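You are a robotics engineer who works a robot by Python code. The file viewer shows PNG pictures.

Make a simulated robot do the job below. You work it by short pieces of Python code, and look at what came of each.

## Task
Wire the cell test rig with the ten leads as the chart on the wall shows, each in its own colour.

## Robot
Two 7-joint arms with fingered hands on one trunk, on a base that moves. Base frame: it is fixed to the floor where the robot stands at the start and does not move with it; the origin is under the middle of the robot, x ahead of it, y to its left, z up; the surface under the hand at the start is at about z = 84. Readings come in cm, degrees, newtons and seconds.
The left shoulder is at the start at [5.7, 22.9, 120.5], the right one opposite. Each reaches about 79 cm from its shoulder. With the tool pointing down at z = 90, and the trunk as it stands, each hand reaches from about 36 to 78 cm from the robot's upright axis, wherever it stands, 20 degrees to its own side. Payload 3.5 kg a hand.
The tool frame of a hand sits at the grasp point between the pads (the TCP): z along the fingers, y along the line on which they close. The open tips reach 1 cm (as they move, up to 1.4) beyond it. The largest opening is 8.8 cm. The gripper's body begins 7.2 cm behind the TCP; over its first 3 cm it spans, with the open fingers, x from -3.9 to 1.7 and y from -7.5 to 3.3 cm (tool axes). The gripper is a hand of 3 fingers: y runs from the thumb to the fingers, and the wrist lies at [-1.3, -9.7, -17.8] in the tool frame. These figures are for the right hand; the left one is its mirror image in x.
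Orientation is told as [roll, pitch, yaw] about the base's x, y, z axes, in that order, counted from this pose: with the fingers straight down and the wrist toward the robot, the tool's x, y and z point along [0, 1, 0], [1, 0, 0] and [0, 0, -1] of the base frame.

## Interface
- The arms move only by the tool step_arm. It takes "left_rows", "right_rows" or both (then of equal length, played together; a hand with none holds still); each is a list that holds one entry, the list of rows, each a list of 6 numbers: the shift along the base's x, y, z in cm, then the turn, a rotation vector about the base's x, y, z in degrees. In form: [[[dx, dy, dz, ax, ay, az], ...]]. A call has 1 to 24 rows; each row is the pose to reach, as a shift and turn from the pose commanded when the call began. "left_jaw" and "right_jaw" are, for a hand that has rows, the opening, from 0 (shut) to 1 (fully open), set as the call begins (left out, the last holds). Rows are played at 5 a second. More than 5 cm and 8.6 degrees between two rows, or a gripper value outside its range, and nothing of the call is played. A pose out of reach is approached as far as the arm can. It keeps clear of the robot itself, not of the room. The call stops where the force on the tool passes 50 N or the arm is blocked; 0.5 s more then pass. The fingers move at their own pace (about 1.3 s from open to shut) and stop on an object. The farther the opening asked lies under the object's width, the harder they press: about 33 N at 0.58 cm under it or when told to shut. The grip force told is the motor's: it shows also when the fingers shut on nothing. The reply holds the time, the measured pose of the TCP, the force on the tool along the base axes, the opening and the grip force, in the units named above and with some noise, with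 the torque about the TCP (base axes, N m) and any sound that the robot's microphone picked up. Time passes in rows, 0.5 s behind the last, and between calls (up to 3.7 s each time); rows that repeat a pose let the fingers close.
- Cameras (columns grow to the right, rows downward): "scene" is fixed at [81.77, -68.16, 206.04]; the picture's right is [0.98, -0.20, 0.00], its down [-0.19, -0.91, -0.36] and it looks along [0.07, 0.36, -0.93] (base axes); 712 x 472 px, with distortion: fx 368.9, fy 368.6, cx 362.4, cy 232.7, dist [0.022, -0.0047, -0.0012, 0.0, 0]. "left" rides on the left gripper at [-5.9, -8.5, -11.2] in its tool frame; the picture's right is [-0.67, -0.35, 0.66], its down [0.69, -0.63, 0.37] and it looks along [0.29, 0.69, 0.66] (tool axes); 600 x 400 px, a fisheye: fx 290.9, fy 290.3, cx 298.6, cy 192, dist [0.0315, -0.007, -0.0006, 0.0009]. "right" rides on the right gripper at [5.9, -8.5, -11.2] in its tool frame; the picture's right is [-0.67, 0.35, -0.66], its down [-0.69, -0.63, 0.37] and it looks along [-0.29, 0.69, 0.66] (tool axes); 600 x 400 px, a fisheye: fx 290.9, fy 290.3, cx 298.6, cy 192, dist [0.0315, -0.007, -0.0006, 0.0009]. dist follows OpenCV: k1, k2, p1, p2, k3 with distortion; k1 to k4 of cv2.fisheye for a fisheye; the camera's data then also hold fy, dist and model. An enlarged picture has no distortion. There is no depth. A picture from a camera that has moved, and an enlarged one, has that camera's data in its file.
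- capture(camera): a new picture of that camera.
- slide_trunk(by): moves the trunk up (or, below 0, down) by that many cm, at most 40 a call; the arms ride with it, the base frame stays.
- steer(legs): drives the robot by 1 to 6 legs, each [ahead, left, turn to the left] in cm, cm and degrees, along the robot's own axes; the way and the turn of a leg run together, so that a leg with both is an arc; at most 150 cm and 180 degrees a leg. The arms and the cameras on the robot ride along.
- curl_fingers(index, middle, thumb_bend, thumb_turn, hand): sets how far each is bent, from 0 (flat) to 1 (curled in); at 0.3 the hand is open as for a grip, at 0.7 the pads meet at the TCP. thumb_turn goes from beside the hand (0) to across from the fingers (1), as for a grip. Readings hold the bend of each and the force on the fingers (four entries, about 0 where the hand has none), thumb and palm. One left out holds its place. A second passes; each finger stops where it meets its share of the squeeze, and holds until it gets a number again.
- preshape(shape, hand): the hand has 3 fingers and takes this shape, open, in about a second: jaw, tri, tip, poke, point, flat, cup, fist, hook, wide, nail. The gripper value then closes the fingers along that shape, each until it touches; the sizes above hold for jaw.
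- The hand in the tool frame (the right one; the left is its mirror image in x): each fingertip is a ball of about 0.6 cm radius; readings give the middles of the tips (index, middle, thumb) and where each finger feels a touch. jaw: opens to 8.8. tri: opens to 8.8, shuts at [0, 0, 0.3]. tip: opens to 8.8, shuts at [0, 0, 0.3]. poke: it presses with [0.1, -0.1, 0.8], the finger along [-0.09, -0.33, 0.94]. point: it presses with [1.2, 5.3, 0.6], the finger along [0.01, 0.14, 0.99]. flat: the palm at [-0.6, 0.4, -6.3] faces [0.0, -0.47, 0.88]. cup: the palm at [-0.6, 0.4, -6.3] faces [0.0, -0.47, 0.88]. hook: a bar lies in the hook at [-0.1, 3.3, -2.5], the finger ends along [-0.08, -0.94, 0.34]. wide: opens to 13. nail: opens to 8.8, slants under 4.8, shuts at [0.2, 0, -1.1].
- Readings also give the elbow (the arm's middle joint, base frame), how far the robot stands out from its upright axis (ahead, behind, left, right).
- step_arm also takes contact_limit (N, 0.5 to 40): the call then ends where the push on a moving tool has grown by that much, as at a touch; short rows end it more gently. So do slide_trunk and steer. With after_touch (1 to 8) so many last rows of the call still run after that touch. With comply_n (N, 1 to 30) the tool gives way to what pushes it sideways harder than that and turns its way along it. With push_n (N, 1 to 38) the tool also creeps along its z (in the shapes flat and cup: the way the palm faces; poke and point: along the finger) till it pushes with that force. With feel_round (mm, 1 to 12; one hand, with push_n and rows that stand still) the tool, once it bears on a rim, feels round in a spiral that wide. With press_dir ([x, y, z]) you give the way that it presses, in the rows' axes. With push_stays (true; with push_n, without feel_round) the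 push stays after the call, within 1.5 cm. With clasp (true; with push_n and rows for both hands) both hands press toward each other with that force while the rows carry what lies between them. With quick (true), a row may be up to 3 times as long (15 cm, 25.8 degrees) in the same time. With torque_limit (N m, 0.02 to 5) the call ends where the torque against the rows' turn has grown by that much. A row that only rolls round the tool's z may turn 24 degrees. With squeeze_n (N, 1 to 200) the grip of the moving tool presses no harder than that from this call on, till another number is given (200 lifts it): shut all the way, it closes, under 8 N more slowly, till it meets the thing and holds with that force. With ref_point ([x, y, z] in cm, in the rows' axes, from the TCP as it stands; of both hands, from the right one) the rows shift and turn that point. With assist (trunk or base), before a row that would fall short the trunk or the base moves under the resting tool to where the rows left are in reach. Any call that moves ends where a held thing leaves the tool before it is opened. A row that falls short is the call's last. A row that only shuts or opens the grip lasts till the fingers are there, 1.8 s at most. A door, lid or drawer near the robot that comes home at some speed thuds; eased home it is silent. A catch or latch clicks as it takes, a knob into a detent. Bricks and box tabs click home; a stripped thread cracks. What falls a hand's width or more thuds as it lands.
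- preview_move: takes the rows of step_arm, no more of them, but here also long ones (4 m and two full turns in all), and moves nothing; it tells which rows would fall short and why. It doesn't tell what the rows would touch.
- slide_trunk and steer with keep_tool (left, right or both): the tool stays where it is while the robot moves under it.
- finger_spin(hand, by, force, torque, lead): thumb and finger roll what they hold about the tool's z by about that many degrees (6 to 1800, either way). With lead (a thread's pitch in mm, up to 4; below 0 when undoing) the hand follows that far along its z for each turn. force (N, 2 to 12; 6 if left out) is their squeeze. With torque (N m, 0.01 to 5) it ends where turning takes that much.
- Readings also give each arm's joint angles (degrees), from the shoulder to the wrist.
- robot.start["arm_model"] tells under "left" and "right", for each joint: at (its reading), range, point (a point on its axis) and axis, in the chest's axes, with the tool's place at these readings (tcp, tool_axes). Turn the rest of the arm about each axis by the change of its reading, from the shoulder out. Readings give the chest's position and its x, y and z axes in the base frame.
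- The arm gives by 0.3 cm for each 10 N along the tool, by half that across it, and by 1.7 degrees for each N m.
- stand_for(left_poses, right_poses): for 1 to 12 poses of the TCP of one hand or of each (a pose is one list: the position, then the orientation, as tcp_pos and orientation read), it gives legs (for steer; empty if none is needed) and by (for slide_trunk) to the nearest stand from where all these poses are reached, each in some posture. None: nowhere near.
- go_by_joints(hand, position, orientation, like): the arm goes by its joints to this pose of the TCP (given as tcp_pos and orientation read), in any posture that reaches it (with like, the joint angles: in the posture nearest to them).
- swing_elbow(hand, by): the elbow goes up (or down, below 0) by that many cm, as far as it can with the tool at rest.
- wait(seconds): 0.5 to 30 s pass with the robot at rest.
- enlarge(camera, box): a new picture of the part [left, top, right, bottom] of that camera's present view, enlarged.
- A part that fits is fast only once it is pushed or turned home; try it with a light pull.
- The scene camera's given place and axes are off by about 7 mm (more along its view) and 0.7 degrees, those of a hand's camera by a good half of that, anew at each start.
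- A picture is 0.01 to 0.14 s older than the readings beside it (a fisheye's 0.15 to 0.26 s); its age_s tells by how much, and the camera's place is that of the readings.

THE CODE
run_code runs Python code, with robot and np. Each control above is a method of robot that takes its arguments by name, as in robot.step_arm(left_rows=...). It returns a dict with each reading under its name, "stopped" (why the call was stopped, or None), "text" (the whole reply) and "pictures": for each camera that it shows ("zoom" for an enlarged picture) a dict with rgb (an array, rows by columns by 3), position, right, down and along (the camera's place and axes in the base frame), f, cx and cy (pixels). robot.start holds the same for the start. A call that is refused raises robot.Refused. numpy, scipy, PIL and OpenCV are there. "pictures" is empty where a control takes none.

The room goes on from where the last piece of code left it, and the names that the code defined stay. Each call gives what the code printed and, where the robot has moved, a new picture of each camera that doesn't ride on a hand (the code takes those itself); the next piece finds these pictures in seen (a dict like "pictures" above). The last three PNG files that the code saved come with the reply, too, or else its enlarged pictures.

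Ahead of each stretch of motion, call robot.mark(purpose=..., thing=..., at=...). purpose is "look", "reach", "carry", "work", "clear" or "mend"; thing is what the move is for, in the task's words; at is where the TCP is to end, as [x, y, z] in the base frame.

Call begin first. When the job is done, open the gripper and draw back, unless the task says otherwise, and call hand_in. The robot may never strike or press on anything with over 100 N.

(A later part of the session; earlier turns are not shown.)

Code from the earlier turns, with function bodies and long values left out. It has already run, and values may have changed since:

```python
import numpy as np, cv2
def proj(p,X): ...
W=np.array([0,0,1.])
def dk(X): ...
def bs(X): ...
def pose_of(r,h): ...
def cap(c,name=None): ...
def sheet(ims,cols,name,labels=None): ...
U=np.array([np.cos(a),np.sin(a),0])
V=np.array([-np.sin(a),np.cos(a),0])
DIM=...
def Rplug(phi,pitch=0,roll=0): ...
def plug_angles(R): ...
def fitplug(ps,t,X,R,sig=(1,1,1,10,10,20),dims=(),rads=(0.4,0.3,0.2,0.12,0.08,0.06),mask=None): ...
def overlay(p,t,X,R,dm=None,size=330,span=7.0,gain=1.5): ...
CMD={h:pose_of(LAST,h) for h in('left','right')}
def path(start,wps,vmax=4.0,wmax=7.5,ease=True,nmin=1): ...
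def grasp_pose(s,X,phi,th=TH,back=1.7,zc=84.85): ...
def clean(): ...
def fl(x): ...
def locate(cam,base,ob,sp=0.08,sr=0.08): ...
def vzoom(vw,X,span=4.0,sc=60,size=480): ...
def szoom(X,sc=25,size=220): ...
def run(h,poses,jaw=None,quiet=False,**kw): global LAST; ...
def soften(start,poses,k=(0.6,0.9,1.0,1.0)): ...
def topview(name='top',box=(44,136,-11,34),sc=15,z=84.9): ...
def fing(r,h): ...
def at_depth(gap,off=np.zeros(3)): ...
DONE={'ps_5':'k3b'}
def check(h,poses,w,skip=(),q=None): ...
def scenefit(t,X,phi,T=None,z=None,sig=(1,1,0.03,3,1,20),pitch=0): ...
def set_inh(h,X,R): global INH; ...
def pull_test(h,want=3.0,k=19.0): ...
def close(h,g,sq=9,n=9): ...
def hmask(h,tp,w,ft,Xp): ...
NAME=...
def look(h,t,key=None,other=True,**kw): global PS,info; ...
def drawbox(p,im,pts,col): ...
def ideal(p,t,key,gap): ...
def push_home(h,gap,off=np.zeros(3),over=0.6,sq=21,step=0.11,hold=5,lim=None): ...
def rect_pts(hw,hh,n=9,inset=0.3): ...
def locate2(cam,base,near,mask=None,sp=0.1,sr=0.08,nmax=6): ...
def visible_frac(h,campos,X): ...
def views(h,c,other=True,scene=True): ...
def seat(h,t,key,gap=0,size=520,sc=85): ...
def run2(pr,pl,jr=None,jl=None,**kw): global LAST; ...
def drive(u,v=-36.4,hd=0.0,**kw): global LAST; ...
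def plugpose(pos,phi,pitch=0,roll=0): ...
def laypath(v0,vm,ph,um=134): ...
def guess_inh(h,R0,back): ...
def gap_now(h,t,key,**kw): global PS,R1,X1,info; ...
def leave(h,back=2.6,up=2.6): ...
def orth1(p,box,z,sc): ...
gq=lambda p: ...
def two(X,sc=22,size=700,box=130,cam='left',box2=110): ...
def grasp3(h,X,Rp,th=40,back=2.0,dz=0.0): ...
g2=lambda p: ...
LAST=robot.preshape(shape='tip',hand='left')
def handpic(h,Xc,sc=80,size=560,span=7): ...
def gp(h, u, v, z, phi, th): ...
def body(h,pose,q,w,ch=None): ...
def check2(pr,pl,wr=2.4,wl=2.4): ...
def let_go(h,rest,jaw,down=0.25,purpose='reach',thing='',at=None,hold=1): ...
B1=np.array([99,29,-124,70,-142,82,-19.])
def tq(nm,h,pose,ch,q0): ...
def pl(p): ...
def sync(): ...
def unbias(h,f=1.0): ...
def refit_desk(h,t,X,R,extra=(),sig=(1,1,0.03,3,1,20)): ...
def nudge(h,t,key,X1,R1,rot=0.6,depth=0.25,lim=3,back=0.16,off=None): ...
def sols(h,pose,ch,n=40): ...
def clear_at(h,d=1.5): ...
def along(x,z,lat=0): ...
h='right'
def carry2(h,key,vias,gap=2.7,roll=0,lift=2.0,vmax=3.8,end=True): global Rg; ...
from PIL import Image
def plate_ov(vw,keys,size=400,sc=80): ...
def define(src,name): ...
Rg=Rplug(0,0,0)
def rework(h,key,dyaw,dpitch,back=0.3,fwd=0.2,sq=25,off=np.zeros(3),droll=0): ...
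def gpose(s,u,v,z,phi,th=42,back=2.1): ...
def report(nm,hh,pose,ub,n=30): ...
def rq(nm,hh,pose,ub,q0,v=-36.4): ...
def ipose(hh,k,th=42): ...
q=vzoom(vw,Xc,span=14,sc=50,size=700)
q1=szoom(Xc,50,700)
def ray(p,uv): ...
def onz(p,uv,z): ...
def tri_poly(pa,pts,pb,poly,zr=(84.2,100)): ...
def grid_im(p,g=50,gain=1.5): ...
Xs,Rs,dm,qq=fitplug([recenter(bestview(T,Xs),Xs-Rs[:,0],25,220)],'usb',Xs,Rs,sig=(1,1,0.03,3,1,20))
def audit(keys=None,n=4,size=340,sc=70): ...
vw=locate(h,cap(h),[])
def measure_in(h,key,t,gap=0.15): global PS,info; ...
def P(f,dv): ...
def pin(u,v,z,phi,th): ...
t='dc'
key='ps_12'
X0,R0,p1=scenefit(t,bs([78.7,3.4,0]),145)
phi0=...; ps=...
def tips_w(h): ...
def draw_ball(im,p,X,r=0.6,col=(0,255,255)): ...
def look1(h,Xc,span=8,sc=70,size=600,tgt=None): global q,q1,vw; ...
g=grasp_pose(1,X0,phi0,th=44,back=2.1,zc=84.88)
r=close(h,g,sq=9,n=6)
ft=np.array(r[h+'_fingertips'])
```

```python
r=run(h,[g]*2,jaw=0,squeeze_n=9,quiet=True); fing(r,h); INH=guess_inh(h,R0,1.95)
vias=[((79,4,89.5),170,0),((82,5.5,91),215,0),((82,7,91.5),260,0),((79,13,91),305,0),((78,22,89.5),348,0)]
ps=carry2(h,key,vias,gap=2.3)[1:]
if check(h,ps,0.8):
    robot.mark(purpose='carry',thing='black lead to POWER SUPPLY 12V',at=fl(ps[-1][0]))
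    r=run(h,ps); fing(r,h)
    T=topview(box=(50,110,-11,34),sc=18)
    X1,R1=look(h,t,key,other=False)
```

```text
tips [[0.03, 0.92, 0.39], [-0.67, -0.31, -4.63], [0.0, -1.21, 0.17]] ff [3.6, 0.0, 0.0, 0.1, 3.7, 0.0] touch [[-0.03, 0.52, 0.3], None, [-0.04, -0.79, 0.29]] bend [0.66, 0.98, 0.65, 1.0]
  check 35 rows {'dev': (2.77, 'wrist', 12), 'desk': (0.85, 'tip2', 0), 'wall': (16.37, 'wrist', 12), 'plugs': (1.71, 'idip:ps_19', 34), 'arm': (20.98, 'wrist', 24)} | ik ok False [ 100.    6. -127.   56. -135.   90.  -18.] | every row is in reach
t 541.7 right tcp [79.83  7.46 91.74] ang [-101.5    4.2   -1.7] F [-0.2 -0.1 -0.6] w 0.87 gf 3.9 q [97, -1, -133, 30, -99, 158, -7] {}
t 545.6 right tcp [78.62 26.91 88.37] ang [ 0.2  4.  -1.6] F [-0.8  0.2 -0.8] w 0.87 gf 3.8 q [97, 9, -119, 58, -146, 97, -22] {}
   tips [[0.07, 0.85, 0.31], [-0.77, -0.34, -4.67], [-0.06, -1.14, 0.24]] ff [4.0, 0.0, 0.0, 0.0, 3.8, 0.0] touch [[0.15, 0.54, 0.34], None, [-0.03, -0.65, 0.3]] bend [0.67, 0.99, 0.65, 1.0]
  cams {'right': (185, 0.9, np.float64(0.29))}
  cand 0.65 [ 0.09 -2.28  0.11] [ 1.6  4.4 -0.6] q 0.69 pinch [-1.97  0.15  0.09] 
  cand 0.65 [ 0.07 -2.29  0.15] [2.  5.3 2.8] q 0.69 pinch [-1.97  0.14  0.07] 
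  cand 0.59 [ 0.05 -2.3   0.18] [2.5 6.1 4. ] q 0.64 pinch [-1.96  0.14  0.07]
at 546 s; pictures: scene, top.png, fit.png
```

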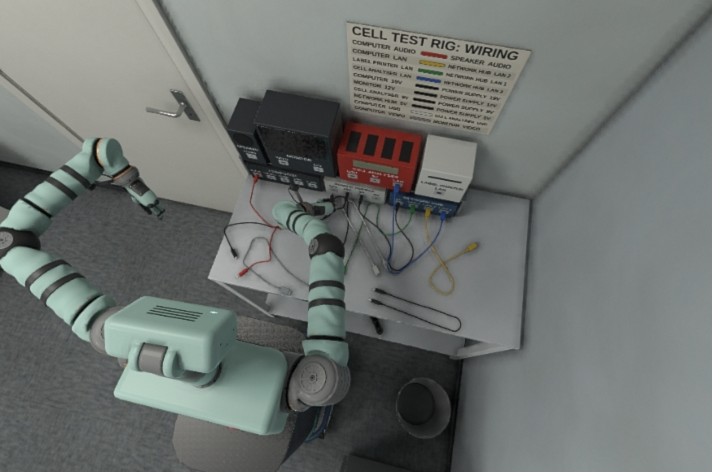

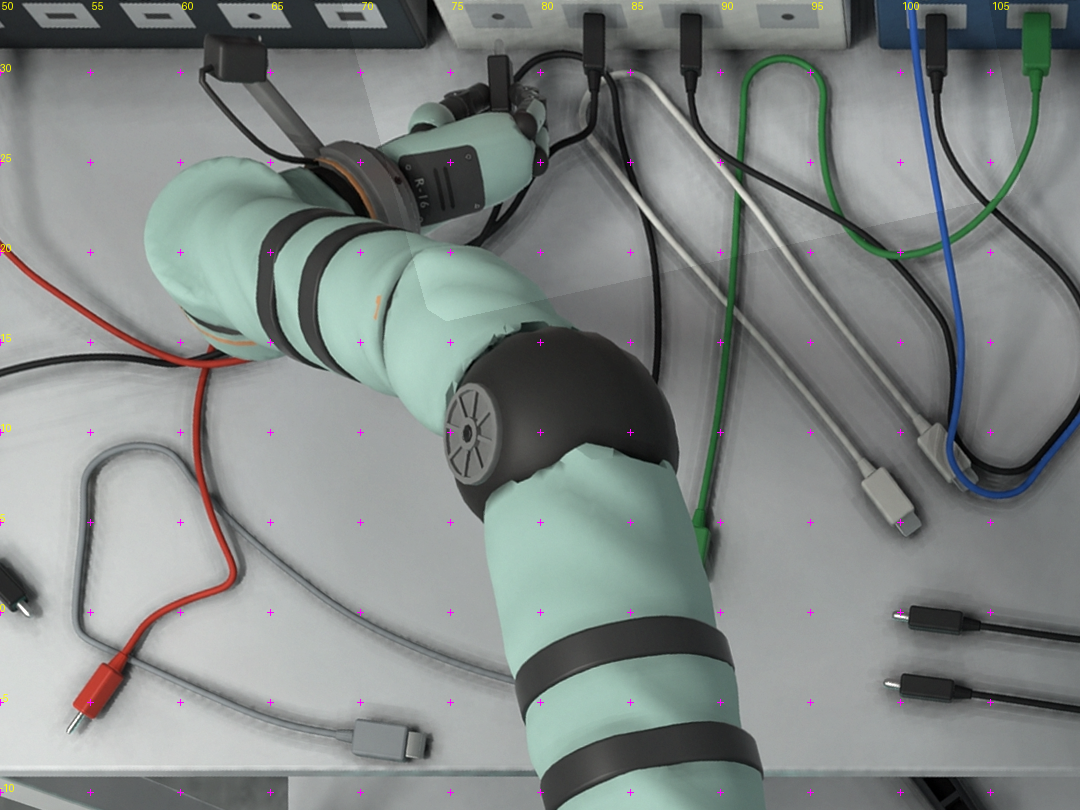

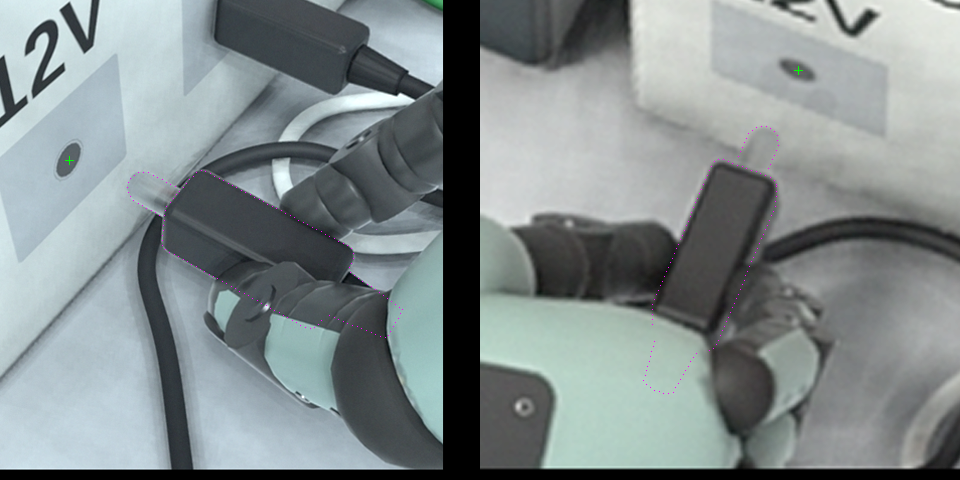

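```python
r=run(h,[CMD[h]]*3,jaw=0,squeeze_n=12); fing(r,h)
X1,R1=look(h,t,key,other=False)
```

```text
t 546.2 right tcp [78.62 26.91 88.37] ang [ 0.   4.  -1.6] F [ 0.7  0.7 -0.2] w 0.83 gf 4.7 q [97, 9, -119, 58, -146, 97, -22] {}
   tips [[0.07, 0.85, 0.31], [-0.74, -0.24, -4.74], [-0.06, -1.14, 0.24]] ff [4.5, 0.0, 0.0, 0.1, 4.5, 0.0] touch [[0.13, 0.47, 0.29], None, [0.02, -0.66, 0.22]] bend [0.66, 1.0, 0.65, 1.0]
  cams {'right': (187, 1.0, np.float64(0.28))}
  cand 0.65 [ 0.08 -2.31  0.17] [1.8 4.9 2.2] q 0.71 pinch [-1.95  0.14  0.04] 
  cand 0.6 [ 0.07 -2.31  0.19] [2.1 5.4 3.4] q 0.69 pinch [-1.95  0.14  0.04] 
  cand 0.54 [ 0.06 -2.31  0.21] [2.5 6.1 4.3] q 0.65 pinch [-1.95  0.15  0.03]
at 546 s; pictures: scene, fit.png
```

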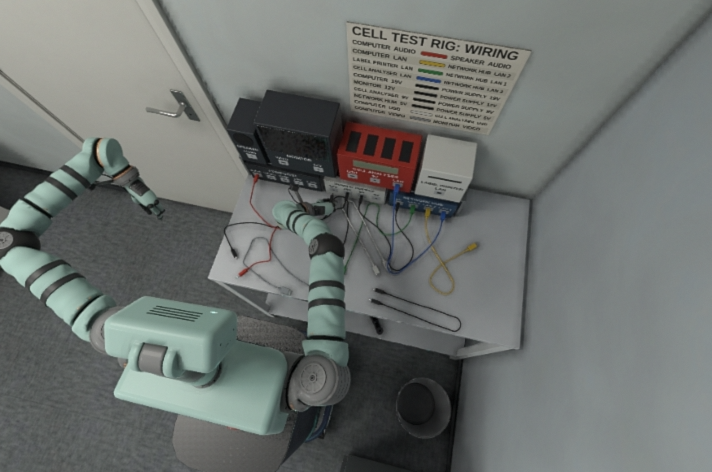

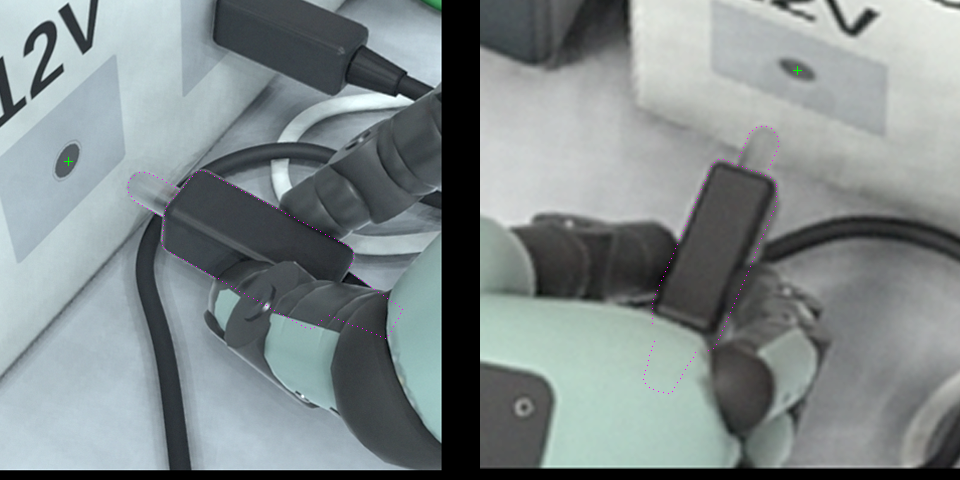

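```python
def enter(h,t,X1,R1,depth=0.25,roll=None,lim=3,**kw):
    global Rg
    set_inh(h,X1,R1); Rg=Rplug(0,0,(plug_angles(R1)[2] if t in('dc','aud') else 0) if roll is None else roll); tl=DIM[t][3]
    robot.mark(purpose='work',thing='plug into '+NAME[key],at=fl(at_depth(0)[0]))
    ps=path(CMD[h],[at_depth(tl+0.5)],vmax=0.45,wmax=2.5,ease=False)+[at_depth(tl+x) for x in np.arange(0.35,-depth+0.01,-0.12)]+[at_depth(tl-depth)]*3
    r=run(h,ps,contact_limit=lim,**kw); fing(r,h); return r
r=enter(h,t,X1,R1,jaw=0,squeeze_n=22)
gp_=gap_now(h,t,key); print(gp_); clear_at(h,1.2)
```

```text
t 549.1 right tcp [78.24 28.57 88.43] ang [-1.6 -1.  -1.8] F [ 0.  -1.7  0.2] w 0.64 gf 21.7 q [95, 6, -117, 45, -140, 96, -33] {}
   tips [[0.14, 0.79, 0.24], [-0.7, -0.22, -5.01], [0.07, -0.93, 0.19]] ff [20.7, 0.0, 0.0, 0.0, 20.4, 0.0] touch [[0.11, 0.64, 0.3], None, [0.01, -0.58, 0.32]] bend [0.67, 1.0, 0.66, 1.0]
  cams {'right': (189, 1.0, np.float64(0.34))}
  cand 0.78 [ 0.01 -0.76 -0.01] [-0.1 -1.8  0.9] q 0.73 pinch [-1.86  0.08  0.11] 
  tip offset [ 0.01  0.19 -0.04]
0.757587935241069
  clear [('ttip', np.float64(0.78)), ('itip', np.float64(0.8)), ('idip', np.float64(1.3)), ('tip2', np.float64(1.31))] (1.44, 'mpip:ps_19', 0)
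at 549 s; pictures: scene, fit.png
```

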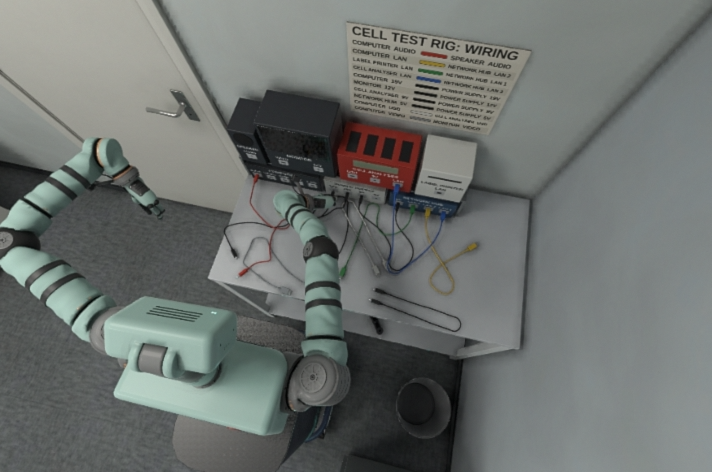

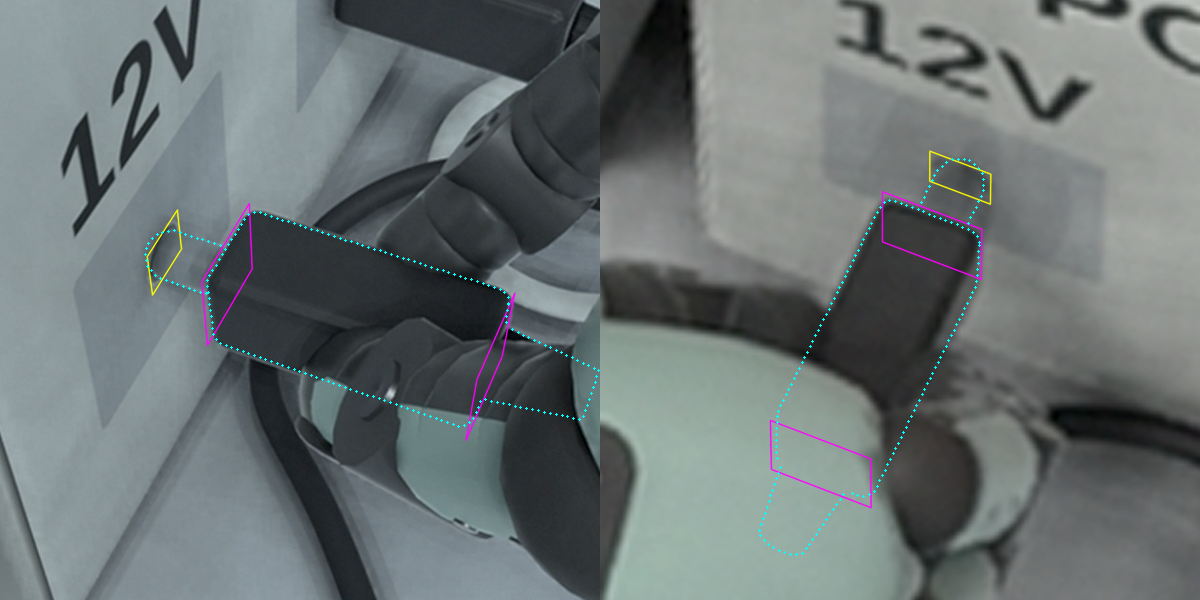

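```python
r=push_home(h,0.76,off=-W*0.04,over=0.58,sq=22,hold=2)
if r.get('heard'): r=pull_test(h,want=2.2,k=17)
seat(h,t,key); T=topview(box=(50,110,-11,34),sc=18)
```

```text
t 552.6 right tcp [78.26 29.53 88.41] ang [-1.7 -1.1 -1.7] F [  2.3 -14.1   3.8] w 0.61 gf 22.0 q [93, 2, -117, 36, -139, 94, -37] {'heard': 'snap'}
   tips [[0.13, 0.9, 0.41], [-0.7, -0.22, -5.01], [-0.01, -0.89, 0.1]] ff [22.9, 0.0, 0.0, 0.0, 20.9, 0.1] touch [[0.07, 0.56, 0.36], None, [-0.02, -0.42, 0.19]] bend [0.66, 1.0, 0.66, 1.0]
   mean [  1.79 -14.64   3.11]
t 553.9 right tcp [78.37 29.14 88.36] ang [-1.4 -1.  -1.8] F [-0.7  4.  -0.1] w 0.59 gf 21.9 q [95, 5, -117, 43, -140, 95, -34] {}
   pull 0.99 [-0.62  3.56 -0.52]
  cam 179 0.99 [-0.11 -0.14  0.18  0.01 -0.    0.07]
at 554 s; pictures: scene, fit.png, top.png
```

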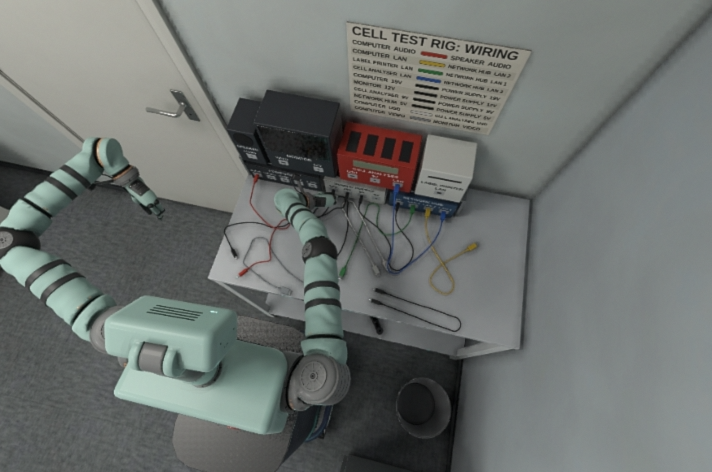

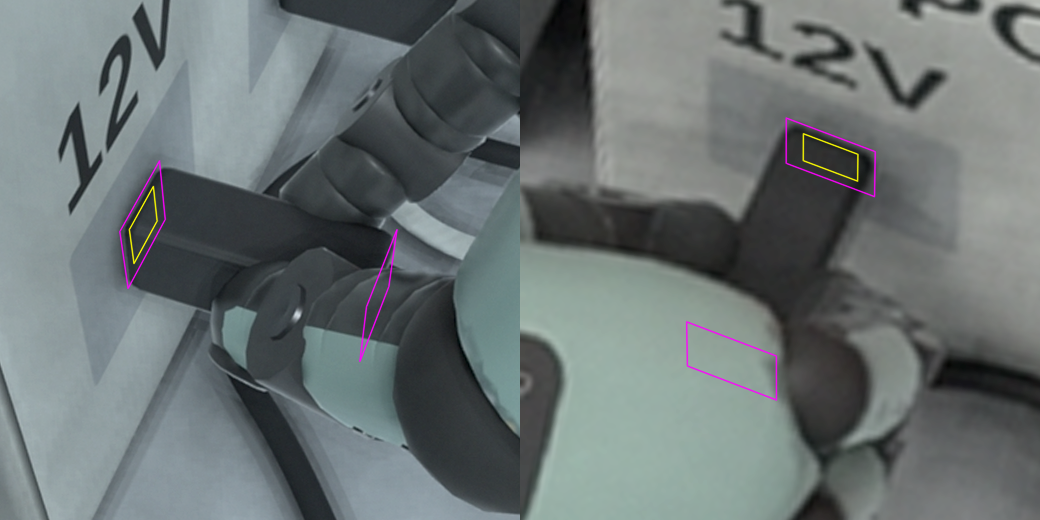

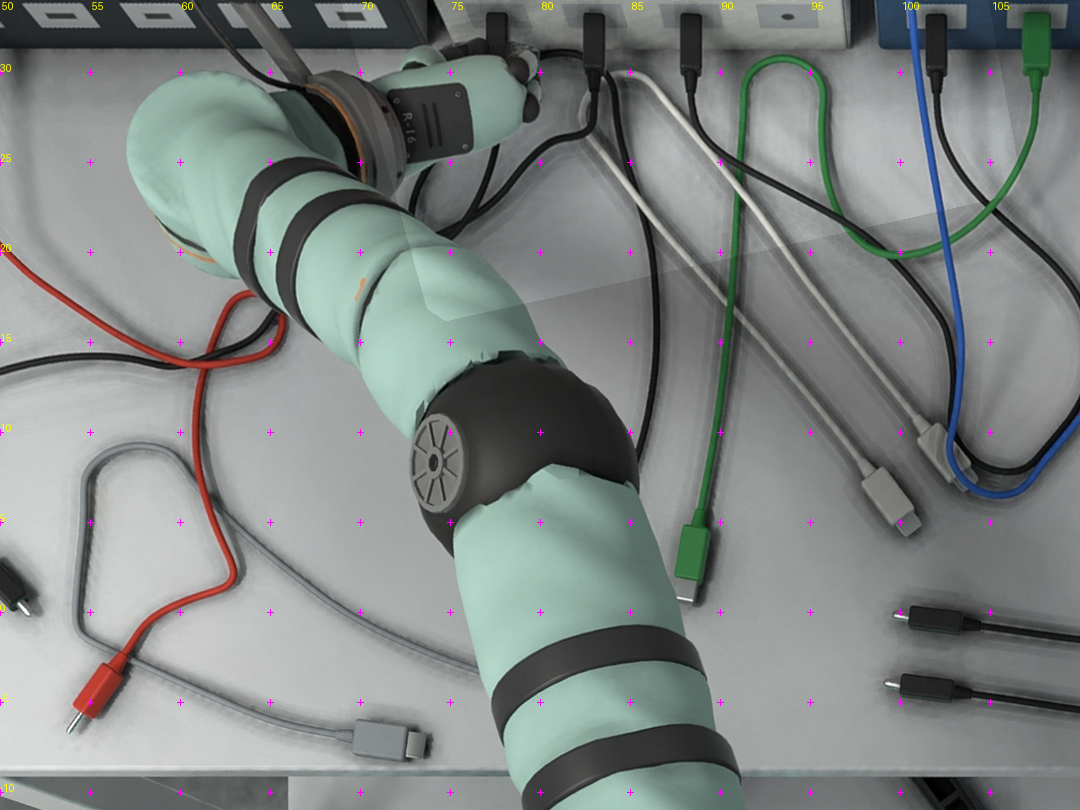

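```python
DONE['ps_12']='K2a'; t='usb'
X0,R0,p1=scenefit(t,bs([103.1,7.8,0]),217)
qs=szoom(X0-R0[:,0]*2,60,640)
sheet([grid_im(qs,gain=1.2),overlay(p1,t,X0,R0,size=640)],2,'fit'); clean()
for th in(20,5,-10,-25): rq('w2 rev th%d'%th,h,gp(h,101.6,9.8,84.85,37,th),70.8,B1)
for th in(20,5,-10,-25): rq('temp th%d'%th,h,gp(h,79,3.5,84.85,-15,th),70.8,B1)
```

```text
scene fit [103.37   7.85  84.58] [-141.2   -0.1   -0.6] 0.76
w2 rev th20 right 70.8 --
w2 rev th5 right 70.8 [ 101.   62. -130.  117. -156.   77.  -51.] marg 8.0 [[112.0, -6.0, 125.0], [96.0, 2.0, 103.0]] {'dev': (18.95, 'imcp'), 'plugs': (14.14, 'imcp:hub_5')}
w2 rev th-10 right 70.8 [  99.   57. -123.  109. -144.   88.  -73.] marg 20.0 [[110.0, -5.0, 124.0], [93.0, 5.0, 103.0]] {'dev': (17.79, 'imcp'), 'plugs': (12.96, 'imcp:hub_5')}
w2 rev th-25 right 70.8 [  98.   49. -121.   98. -138.  100.  -92.] marg 26.0 [[107.0, -3.0, 122.0], [90.0, 9.0, 102.0]] {'dev': (16.64, 'cam'), 'plugs': (11.85, 'imcp:hub_5')}
temp th20 right 70.8 [ 102.   16. -113.   98. -125.  110.   -4.] marg 34.0 [[90.0, -0.0, 120.0], [68.0, -1.0, 101.0]] {'dev': (22.02, 'cam'), 'plugs': (20.49, 'cam:ps_12')}
temp th5 right 70.8 [  99.   21. -109.   93. -119.  112.  -22.] marg 38.0 [[92.0, 0.0, 119.0], [69.0, 3.0, 103.0]] {'dev': (18.68, 'cam'), 'plugs': (17.02, 'cam:ps_12')}
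temp th-10 right 70.8 [  96.   22. -106.   84. -113.  116.  -41.] marg 41.0 [[93.0, 0.0, 118.0], [70.0, 8.0, 103.0]] {'dev': (15.68, 'cam'), 'plugs': (13.47, 'cam:ps_12')}
temp th-25 right 70.8 [  94.   20. -107.   72. -107.  123.  -62.] marg 40.0 [[93.0, 0.0, 117.0], [71.0, 12.0, 102.0]] {'dev': (13.22, 'cam'), 'plugs': (10.14, 'cam:ps_12')}
at 554 s; pictures: fit.png
```

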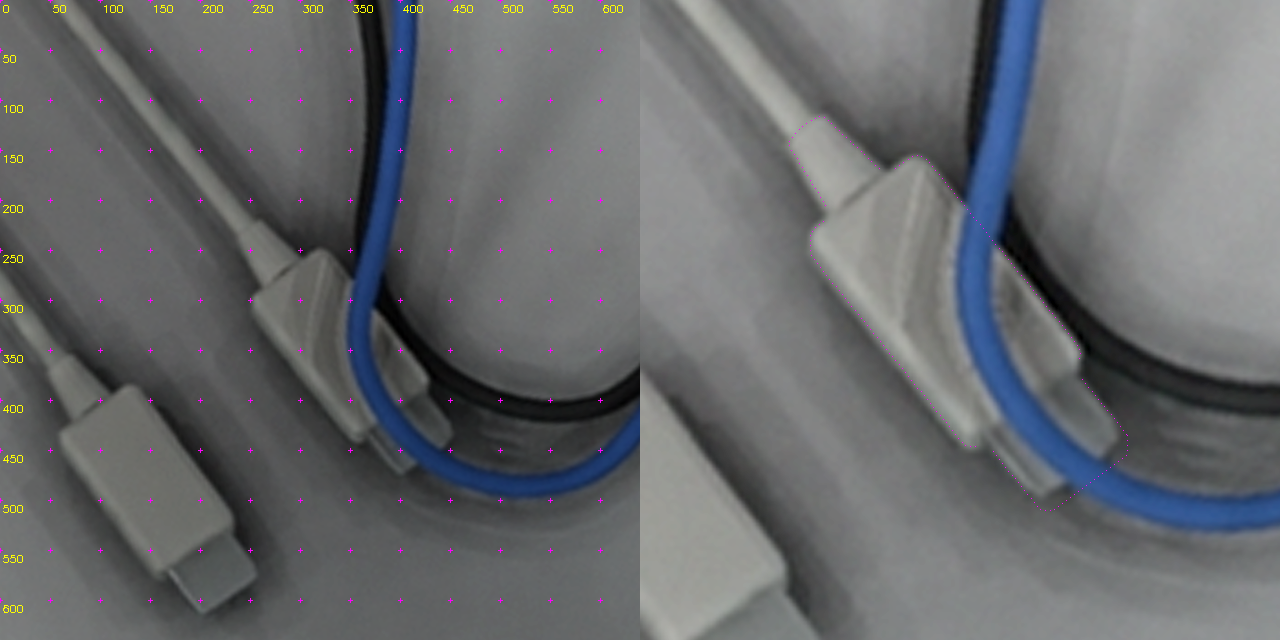

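```python
DIM['usb'][3]=0.97
phi0=plug_angles(R0)[0]%360; ph=phi0-180; d0=R0[:,0]
def rev(back,z,th=-30,lat=0): p=dk(X0-d0*back+R0[:,1]*lat); return gp(h,p[0],p[1],z,ph,th)
lv=leave(h)
ps=lv+path(lv[-1],[gp(h,85,18,96,10,22),gp(h,94,15,92,28,-10),rev(6.5,87.0)],ease=False); ps=soften(CMD[h],ps,k=(0.7,1,1))
print(check(h,ps+[rev(2.4,84.85)],2.5,skip=('ps_12',)))
if check(h,ps,2.5,skip=('ps_12',)):
    robot.mark(purpose='reach',thing='white lead, covered plug',at=fl(rev(2.4,84.85)[0]))
    r=run(h,ps,jaw=2.5)
    look1(h,X0-d0*4,span=10,sc=55); print(dk(LAST[h+'_elbow']))
```

```text
check 19 rows {'dev': (1.6, 'ttip', 0), 'desk': (0.82, 'idip', 18), 'wall': (15.2, 'ttip', 0), 'plugs': (1.03, 'idip:ps_19', 0), 'arm': (27.67, 'wrist', 4)} | ik ok True [ 100.   43. -128.   94. -131.   95.  -93.] | every row is in reach
True
  check 18 rows {'dev': (1.6, 'ttip', 0), 'desk': (2.97, 'idip', 16), 'wall': (15.2, 'ttip', 0), 'plugs': (1.03, 'idip:ps_19', 0), 'arm': (27.67, 'wrist', 4)} | ik ok True [ 102.   39. -127.   87. -127.   97. -100.] | every row is in reach
t 558.8 right tcp [99.33 12.98 87.23] ang [ 38.9 -70.    0.3] F [-0.1 -0.4  0.3] w 2.65 gf 0.1 q [106, 37, -132, 87, -121, 92, -97] {}
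[100.24  -0.67 125.21]
at 559 s; pictures: scene, fit.png
```

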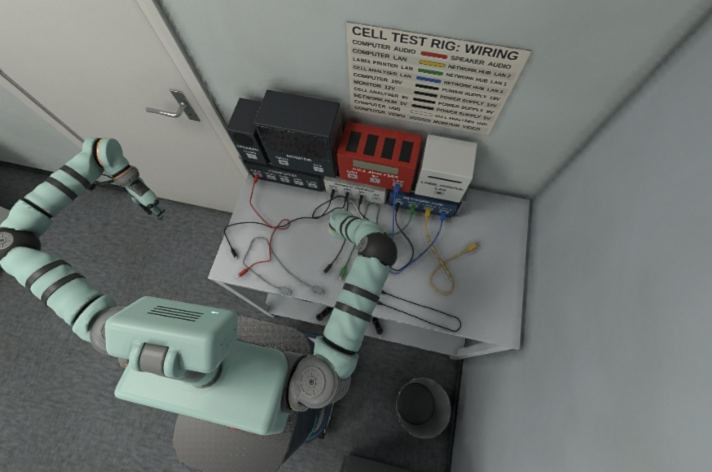

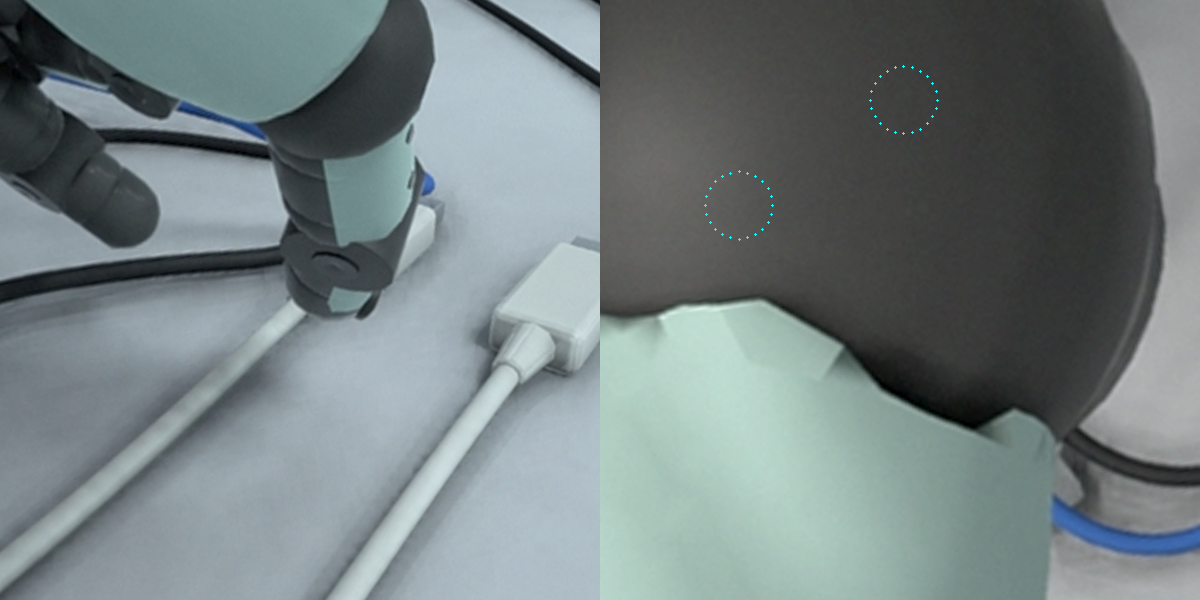

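```python
def hand_offset(h,t,X,R,tries=((0,0),(0.3,0),(-0.3,0),(0,0.3),(0,-0.3))):
    vw=locate(h,cap(h),[]); ft=np.array(LAST[h+'_fingertips']); mk=hmask(h,CMD[h],LAST[h+'_gripper_width'],ft,X-W*3); qh=vzoom(vw,X-R[:,0]*1.2,span=7,sc=60,size=480); res=[]
    for du,dv in tries:
        Xh,Rh,dm,qq=fitplug([qh],t,X+U*du+V*dv,R,sig=(1,1,0.03,1,1,1),mask=mk); res.append((qq,Xh,Rh))
    qq,Xh,Rh=max(res,key=lambda x:x[0]); print('  hand really at',dk(X-Xh),'q',round(qq,2),[round(x[0],2) for x in res]); sheet([overlay(qh,t,Xh,Rh,size=480)],1,'off'); clean(); return X-Xh
off=hand_offset(h,'usb',Xs,Rs)
```

```text
hand really at [ 0.29 -0.11 -0.01] q 0.57 [0.55, 0.55, 0.57, 0.53, 0.53]
at 559 s; pictures: off.png
```

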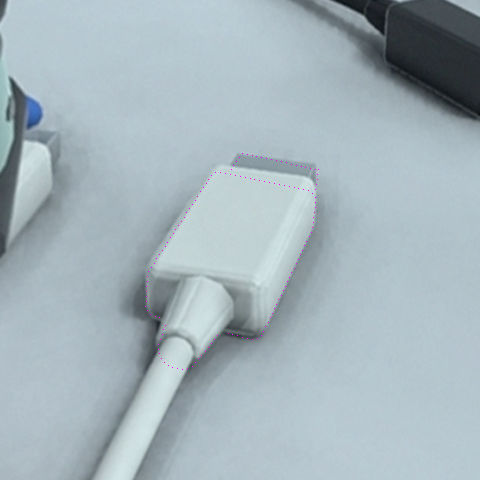

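```python
offc=bs([0.2,-0.05,0])
def rv_(back,z): p=rev(back,z); return (p[0]-offc,p[1])
r=run(h,[rv_(6.2,86.1),rv_(5.9,85.4),rv_(5.7,85.15)],quiet=True)
r=run(h,[rv_(5.7,z) for z in(85.03,84.92,84.82,84.72,84.62,84.55)],contact_limit=1.5); fing(r,h)
zc_=dk(tips_w(h))[:,2]; print(zc_, dk(CMD[h][0]+CMD[h][1][:,2]*0.28))
```

```text
t 561.2 right tcp [99.53 12.41 84.92] ang [ 39.1 -70.    0.6] F [0.9 0.1 0.3] w 2.66 gf 0.1 q [103, 36, -132, 86, -122, 91, -95] {}
  !! stopped/off stopped in row 5 (right hand): the force on the tool changed by as much as was asked; the commanded pose now lies on the row's line, as far along as the tool got 0.13 0.4
   tips [[0.03, 1.73, 0.26], [-0.76, -0.27, -3.98], [0.02, -1.85, 0.15]] ff [0.9, 0.1, 0.0, 0.0, 0.1, 0.0] touch [[0.37, 2.0, 1.0], None, None] bend [0.58, 0.93, 0.58, 1.0]
[84.67 84.79] [99.62 12.3  84.68]
at 561 s; pictures: scene
```

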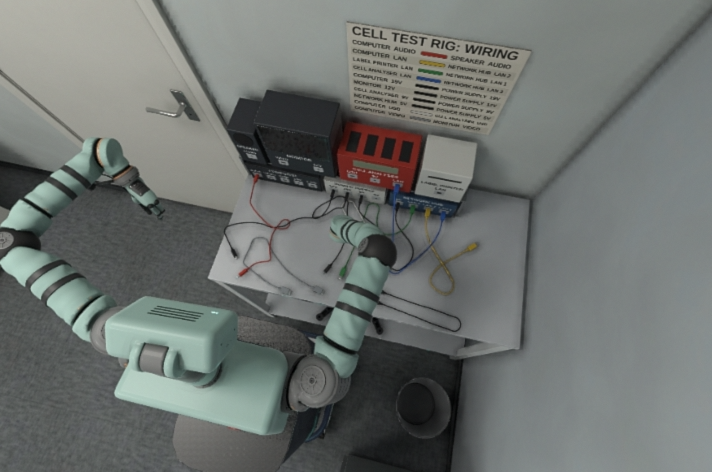

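```python
offc=bs([0.05,0.0,0]); zt=84.70
ps=[rv_(b,zt) for b in(5.3,4.6,3.9,3.2,2.65,2.35,2.3)]
r=run(h,ps); fing(r,h)
look1(h,X0-d0*2,span=8,sc=70)
```

```text
t 563.3 right tcp [101.82   9.86  85.18] ang [ 39.2 -70.    0.6] F [0.1 0.3 0.2] w 2.65 gf 0.1 q [102, 42, -132, 95, -128, 92, -91] {}
   tips [[0.03, 1.73, 0.26], [-0.76, -0.27, -3.98], [0.02, -1.85, 0.15]] ff [0.0, 0.0, 0.0, 0.0, 0.0, 0.0] touch None bend [0.58, 0.93, 0.58, 1.0]
at 563 s; pictures: scene, fit.png
```

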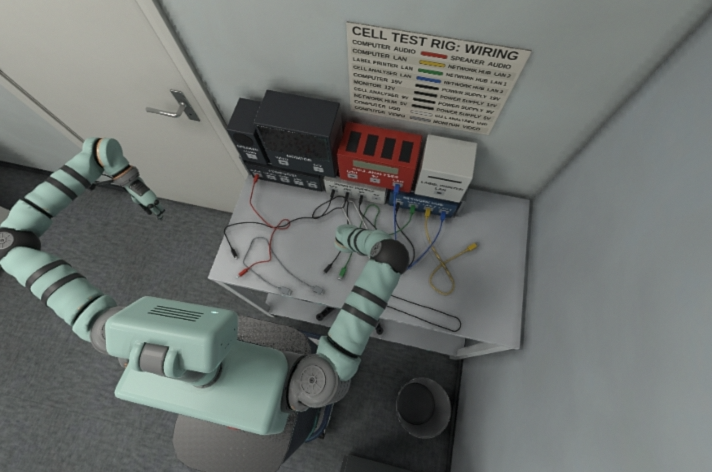

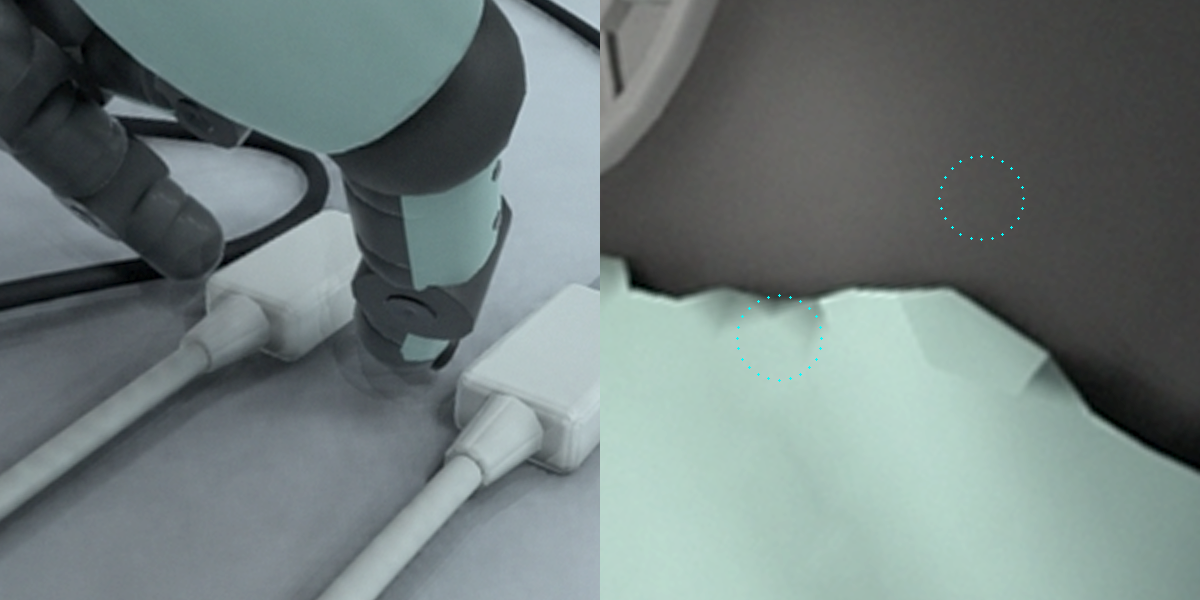

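```python
def rel_fit(h,t,X,R,sig=(1,1,0.4,2,2,3),tries=((0,0,0),(0.3,0,-0.2),(-0.3,0,-0.2),(0,0.3,-0.2),(0,-0.3,-0.2))):
    vw=locate(h,cap(h),[]); tp=pose_of(LAST,h); ft=np.array(LAST[h+'_fingertips']); mk=hmask(h,tp,LAST[h+'_gripper_width'],ft,X-W*3); qh=vzoom(vw,X-R[:,0]*1.5,span=7,sc=60,size=480); res=[]
    for d in tries:
        Xh,Rh,dm,qq=fitplug([qh],t,X+R@np.array(d),R,sig=sig,mask=mk); res.append((qq,Xh,Rh))
    qq,Xh,Rh=max(res,key=lambda x:x[0]); print('  plug',dk(Xh),plug_angles(Rh).round(1),'q',round(qq,2),'tips in plug frame',((tips_w(h)-Xh)@Rh).round(2).tolist()); sheet([overlay(qh,t,Xh,Rh,size=600)],1,'off'); clean(); return Xh,Rh
Xh,Rh=rel_fit(h,t,X0,R0); Xh1,Rh1=rel_fit(h,t,Xs,Rs); Xh,Rh=rel_fit(h,t,X0+Xh1-Xs,R0)
```

```text
plug [102.65   8.26  85.1 ] [-140.5   -0.5    0.4] q 0.76 tips in plug frame [[-1.63, 2.11, -0.19], [-1.73, -1.47, -0.05]]
  plug [99.96  5.68 84.82] [-142.4   -0.8    4.2] q 0.57 tips in plug frame [[-2.1, 5.75, -0.34], [-2.09, 2.18, 0.04]]
  plug [102.62   8.27  85.12] [-140.6   -0.4    0.1] q 0.76 tips in plug frame [[-1.61, 2.13, -0.2], [-1.7, -1.45, -0.08]]
at 563 s; pictures: off.png
```

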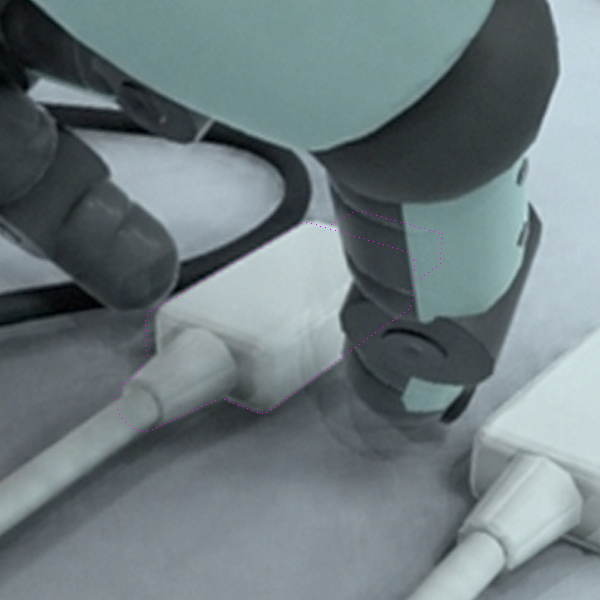

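```python
vw=locate(h,cap(h),[]); tp=pose_of(LAST,h); ft=np.array(LAST[h+'_fingertips']); mk=hmask(h,tp,LAST[h+'_gripper_width'],ft,X0-W*3); ims=[]
for X_,R_ in((X0,R0),(Xs,Rs)):
    qh=vzoom(vw,X_-R_[:,0]*1.5,span=7,sc=60,size=480)
    for th_ in(0.75,0.85,0.95):
        DIM['usb'][2]=th_; best=None
        for d in((0,0,0),(-0.3,0,0),(0,-0.3,0),(-0.3,-0.2,0.1)):
            Xh,Rh,dm,qq=fitplug([qh],t,X_+R_@np.array(d)+W*(th_-0.75)/2,R_,sig=(1,1,0.15,2,2,3),mask=mk,dims=(2,))
            if best is None or qq>best[0]: best=(qq,Xh,Rh,dm)
        qq,Xh,Rh,dm=best; print(th_,dk(Xh),plug_angles(Rh).round(1),dm[2].round(2),round(qq,2),((tips_w(h)-Xh)@Rh).round(2).tolist())
    DIM['usb'][2]=dm[2]; ims.append(overlay(qh,t,Xh,Rh,size=600))
DIM['usb'][2]=0.8
sheet(ims,2,'off'); clean()
```

```text
0.75 [103.31   8.01  84.73] [-142.3    0.2   -0.6] 0.91 0.71 [[-2.29, 1.68, 0.24], [-2.28, -1.9, 0.31]]
0.85 [103.39   8.    84.68] [-142.3    0.2   -0.6] 0.92 0.71 [[-2.35, 1.63, 0.28], [-2.34, -1.95, 0.35]]
0.95 [103.34   8.    84.71] [-142.4    0.2   -0.6] 0.91 0.71 [[-2.32, 1.66, 0.25], [-2.3, -1.92, 0.32]]
0.75 [100.28   5.46  84.63] [-143.     0.8    4.2] 0.92 0.6 [[-2.52, 5.63, -0.08], [-2.47, 2.06, 0.3]]
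0.85 [100.26   5.47  84.64] [-143.     0.8    4.4] 0.91 0.61 [[-2.5, 5.63, -0.1], [-2.45, 2.07, 0.28]]
0.95 [100.24   5.49  84.65] [-142.9    0.7    4.4] 0.91 0.62 [[-2.48, 5.64, -0.12], [-2.42, 2.08, 0.26]]
at 563 s; pictures: off.png
```

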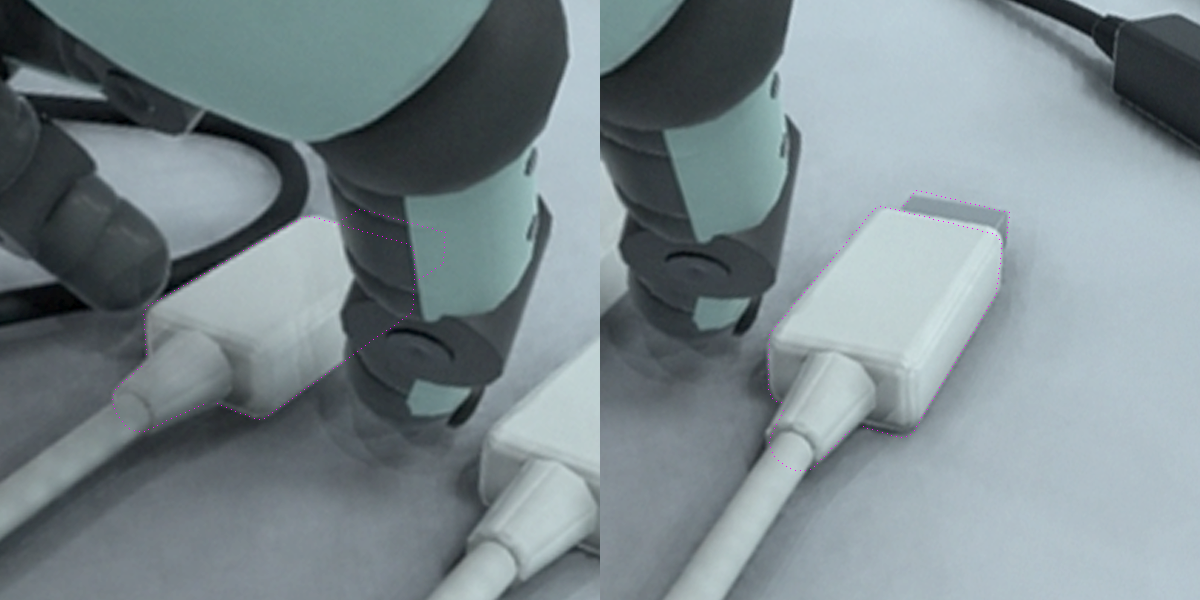

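```python
DIM['usb'][2]=0.91
c=CMD[h]; g=(c[0]-W*0.1+R0[:,0]*0.15,c[1])
r=run(h,[g],quiet=True); r=close(h,g,sq=7,n=6)
ft=np.array(r[h+'_fingertips']); print('tipdist',np.linalg.norm(ft[0]-ft[2]))
Xh,Rh=rel_fit(h,t,X0+W*0.08,R0,sig=(1,1,0.1,3,3,5))
```

```text
t 565.4 right tcp [102.     9.62  85.11] ang [ 38.8 -70.    0.3] F [1.  1.4 3.8] w 1.01 gf 7.1 q [102, 42, -132, 95, -128, 92, -91] {}
   tips [[0.13, 1.05, 0.43], [-0.73, -0.33, -4.54], [-0.02, -1.28, 0.32]] ff [9.5, 0.1, 0.1, 0.0, 6.6, 0.0] touch [[0.1, 0.96, 0.62], None, [0.02, -0.88, 0.38]] bend [0.64, 0.98, 0.65, 1.0]
tipdist 2.33741309998896
  plug [103.47   7.91  84.47] [-138.5    0.2   -0.8] q 0.69 tips in plug frame [[-2.1, 1.07, 0.23], [-2.15, -1.26, 0.37]]
at 565 s; pictures: scene, off.png
```

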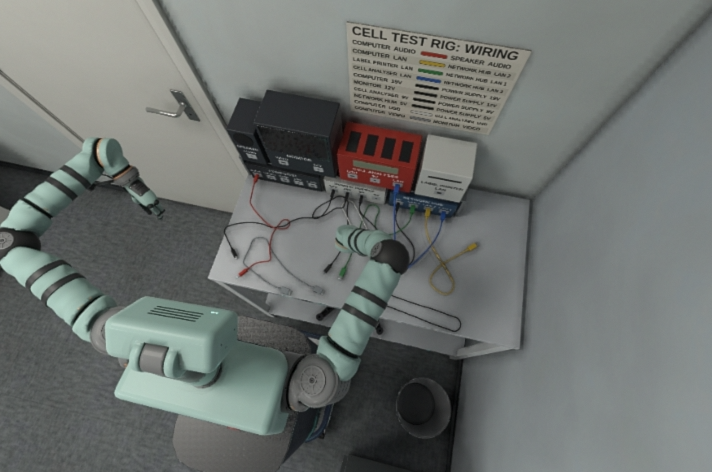

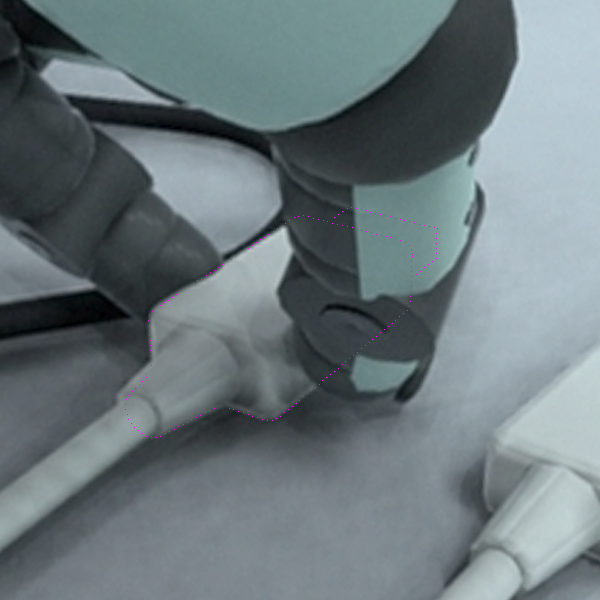

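```python
c=CMD[h]
ps=[(c[0]+W*0.15,c[1]),(c[0]+W*0.6-U*0.1,c[1])]
ps+=path(ps[-1],[gp(h,100.5,8.8,88,36,-30),gp(h,94,6,93.5,20,-30),gp(h,85,5,93,0,-30),gp(h,77.6,5,87.2,-18,-30)],ease=False,vmax=3.2); ps=soften(c,ps,k=(0.7,1,1))
if check(h,ps,1.2):
    robot.mark(purpose='carry',thing='white plug, off the green lead to a free patch',at=fl(gp(h,77.6,5,84.9,-18,-30)[0]))
    r=run(h,ps); fing(r,h)
    T=topview(box=(55,115,-11,34),sc=18); a=cap(h); Image.fromarray(a['rgb']).resize((1050,700)).save('hand.png'); clean()
```

```text
check 14 rows {'dev': (10.76, 'cam', 13), 'desk': (0.72, 'idip', 0), 'wall': (24.36, 'cam', 13), 'plugs': (9.05, 'cam:ps_12', 13), 'arm': (31.34, 'wrist', 12)} | ik ok True [  98.   15. -114.   60.  -97.  125.  -73.] | every row is in reach
t 568.7 right tcp [77.65  5.08 87.47] ang [-18.5 -69.9  -0.3] F [-0.5  0.4  0.4] w 0.88 gf 2.9 q [98, 16, -114, 62, -96, 124, -71] {}
   tips [[0.13, 1.05, 0.43], [-0.75, -0.2, -4.74], [0.0, -1.44, 0.25]] ff [3.4, 0.1, 0.1, 0.0, 3.5, 0.0] touch [[0.08, 0.83, 0.36], None, [0.06, -0.89, 0.3]] bend [0.64, 0.99, 0.64, 1.0]
at 569 s; pictures: scene, top.png, hand.png
```

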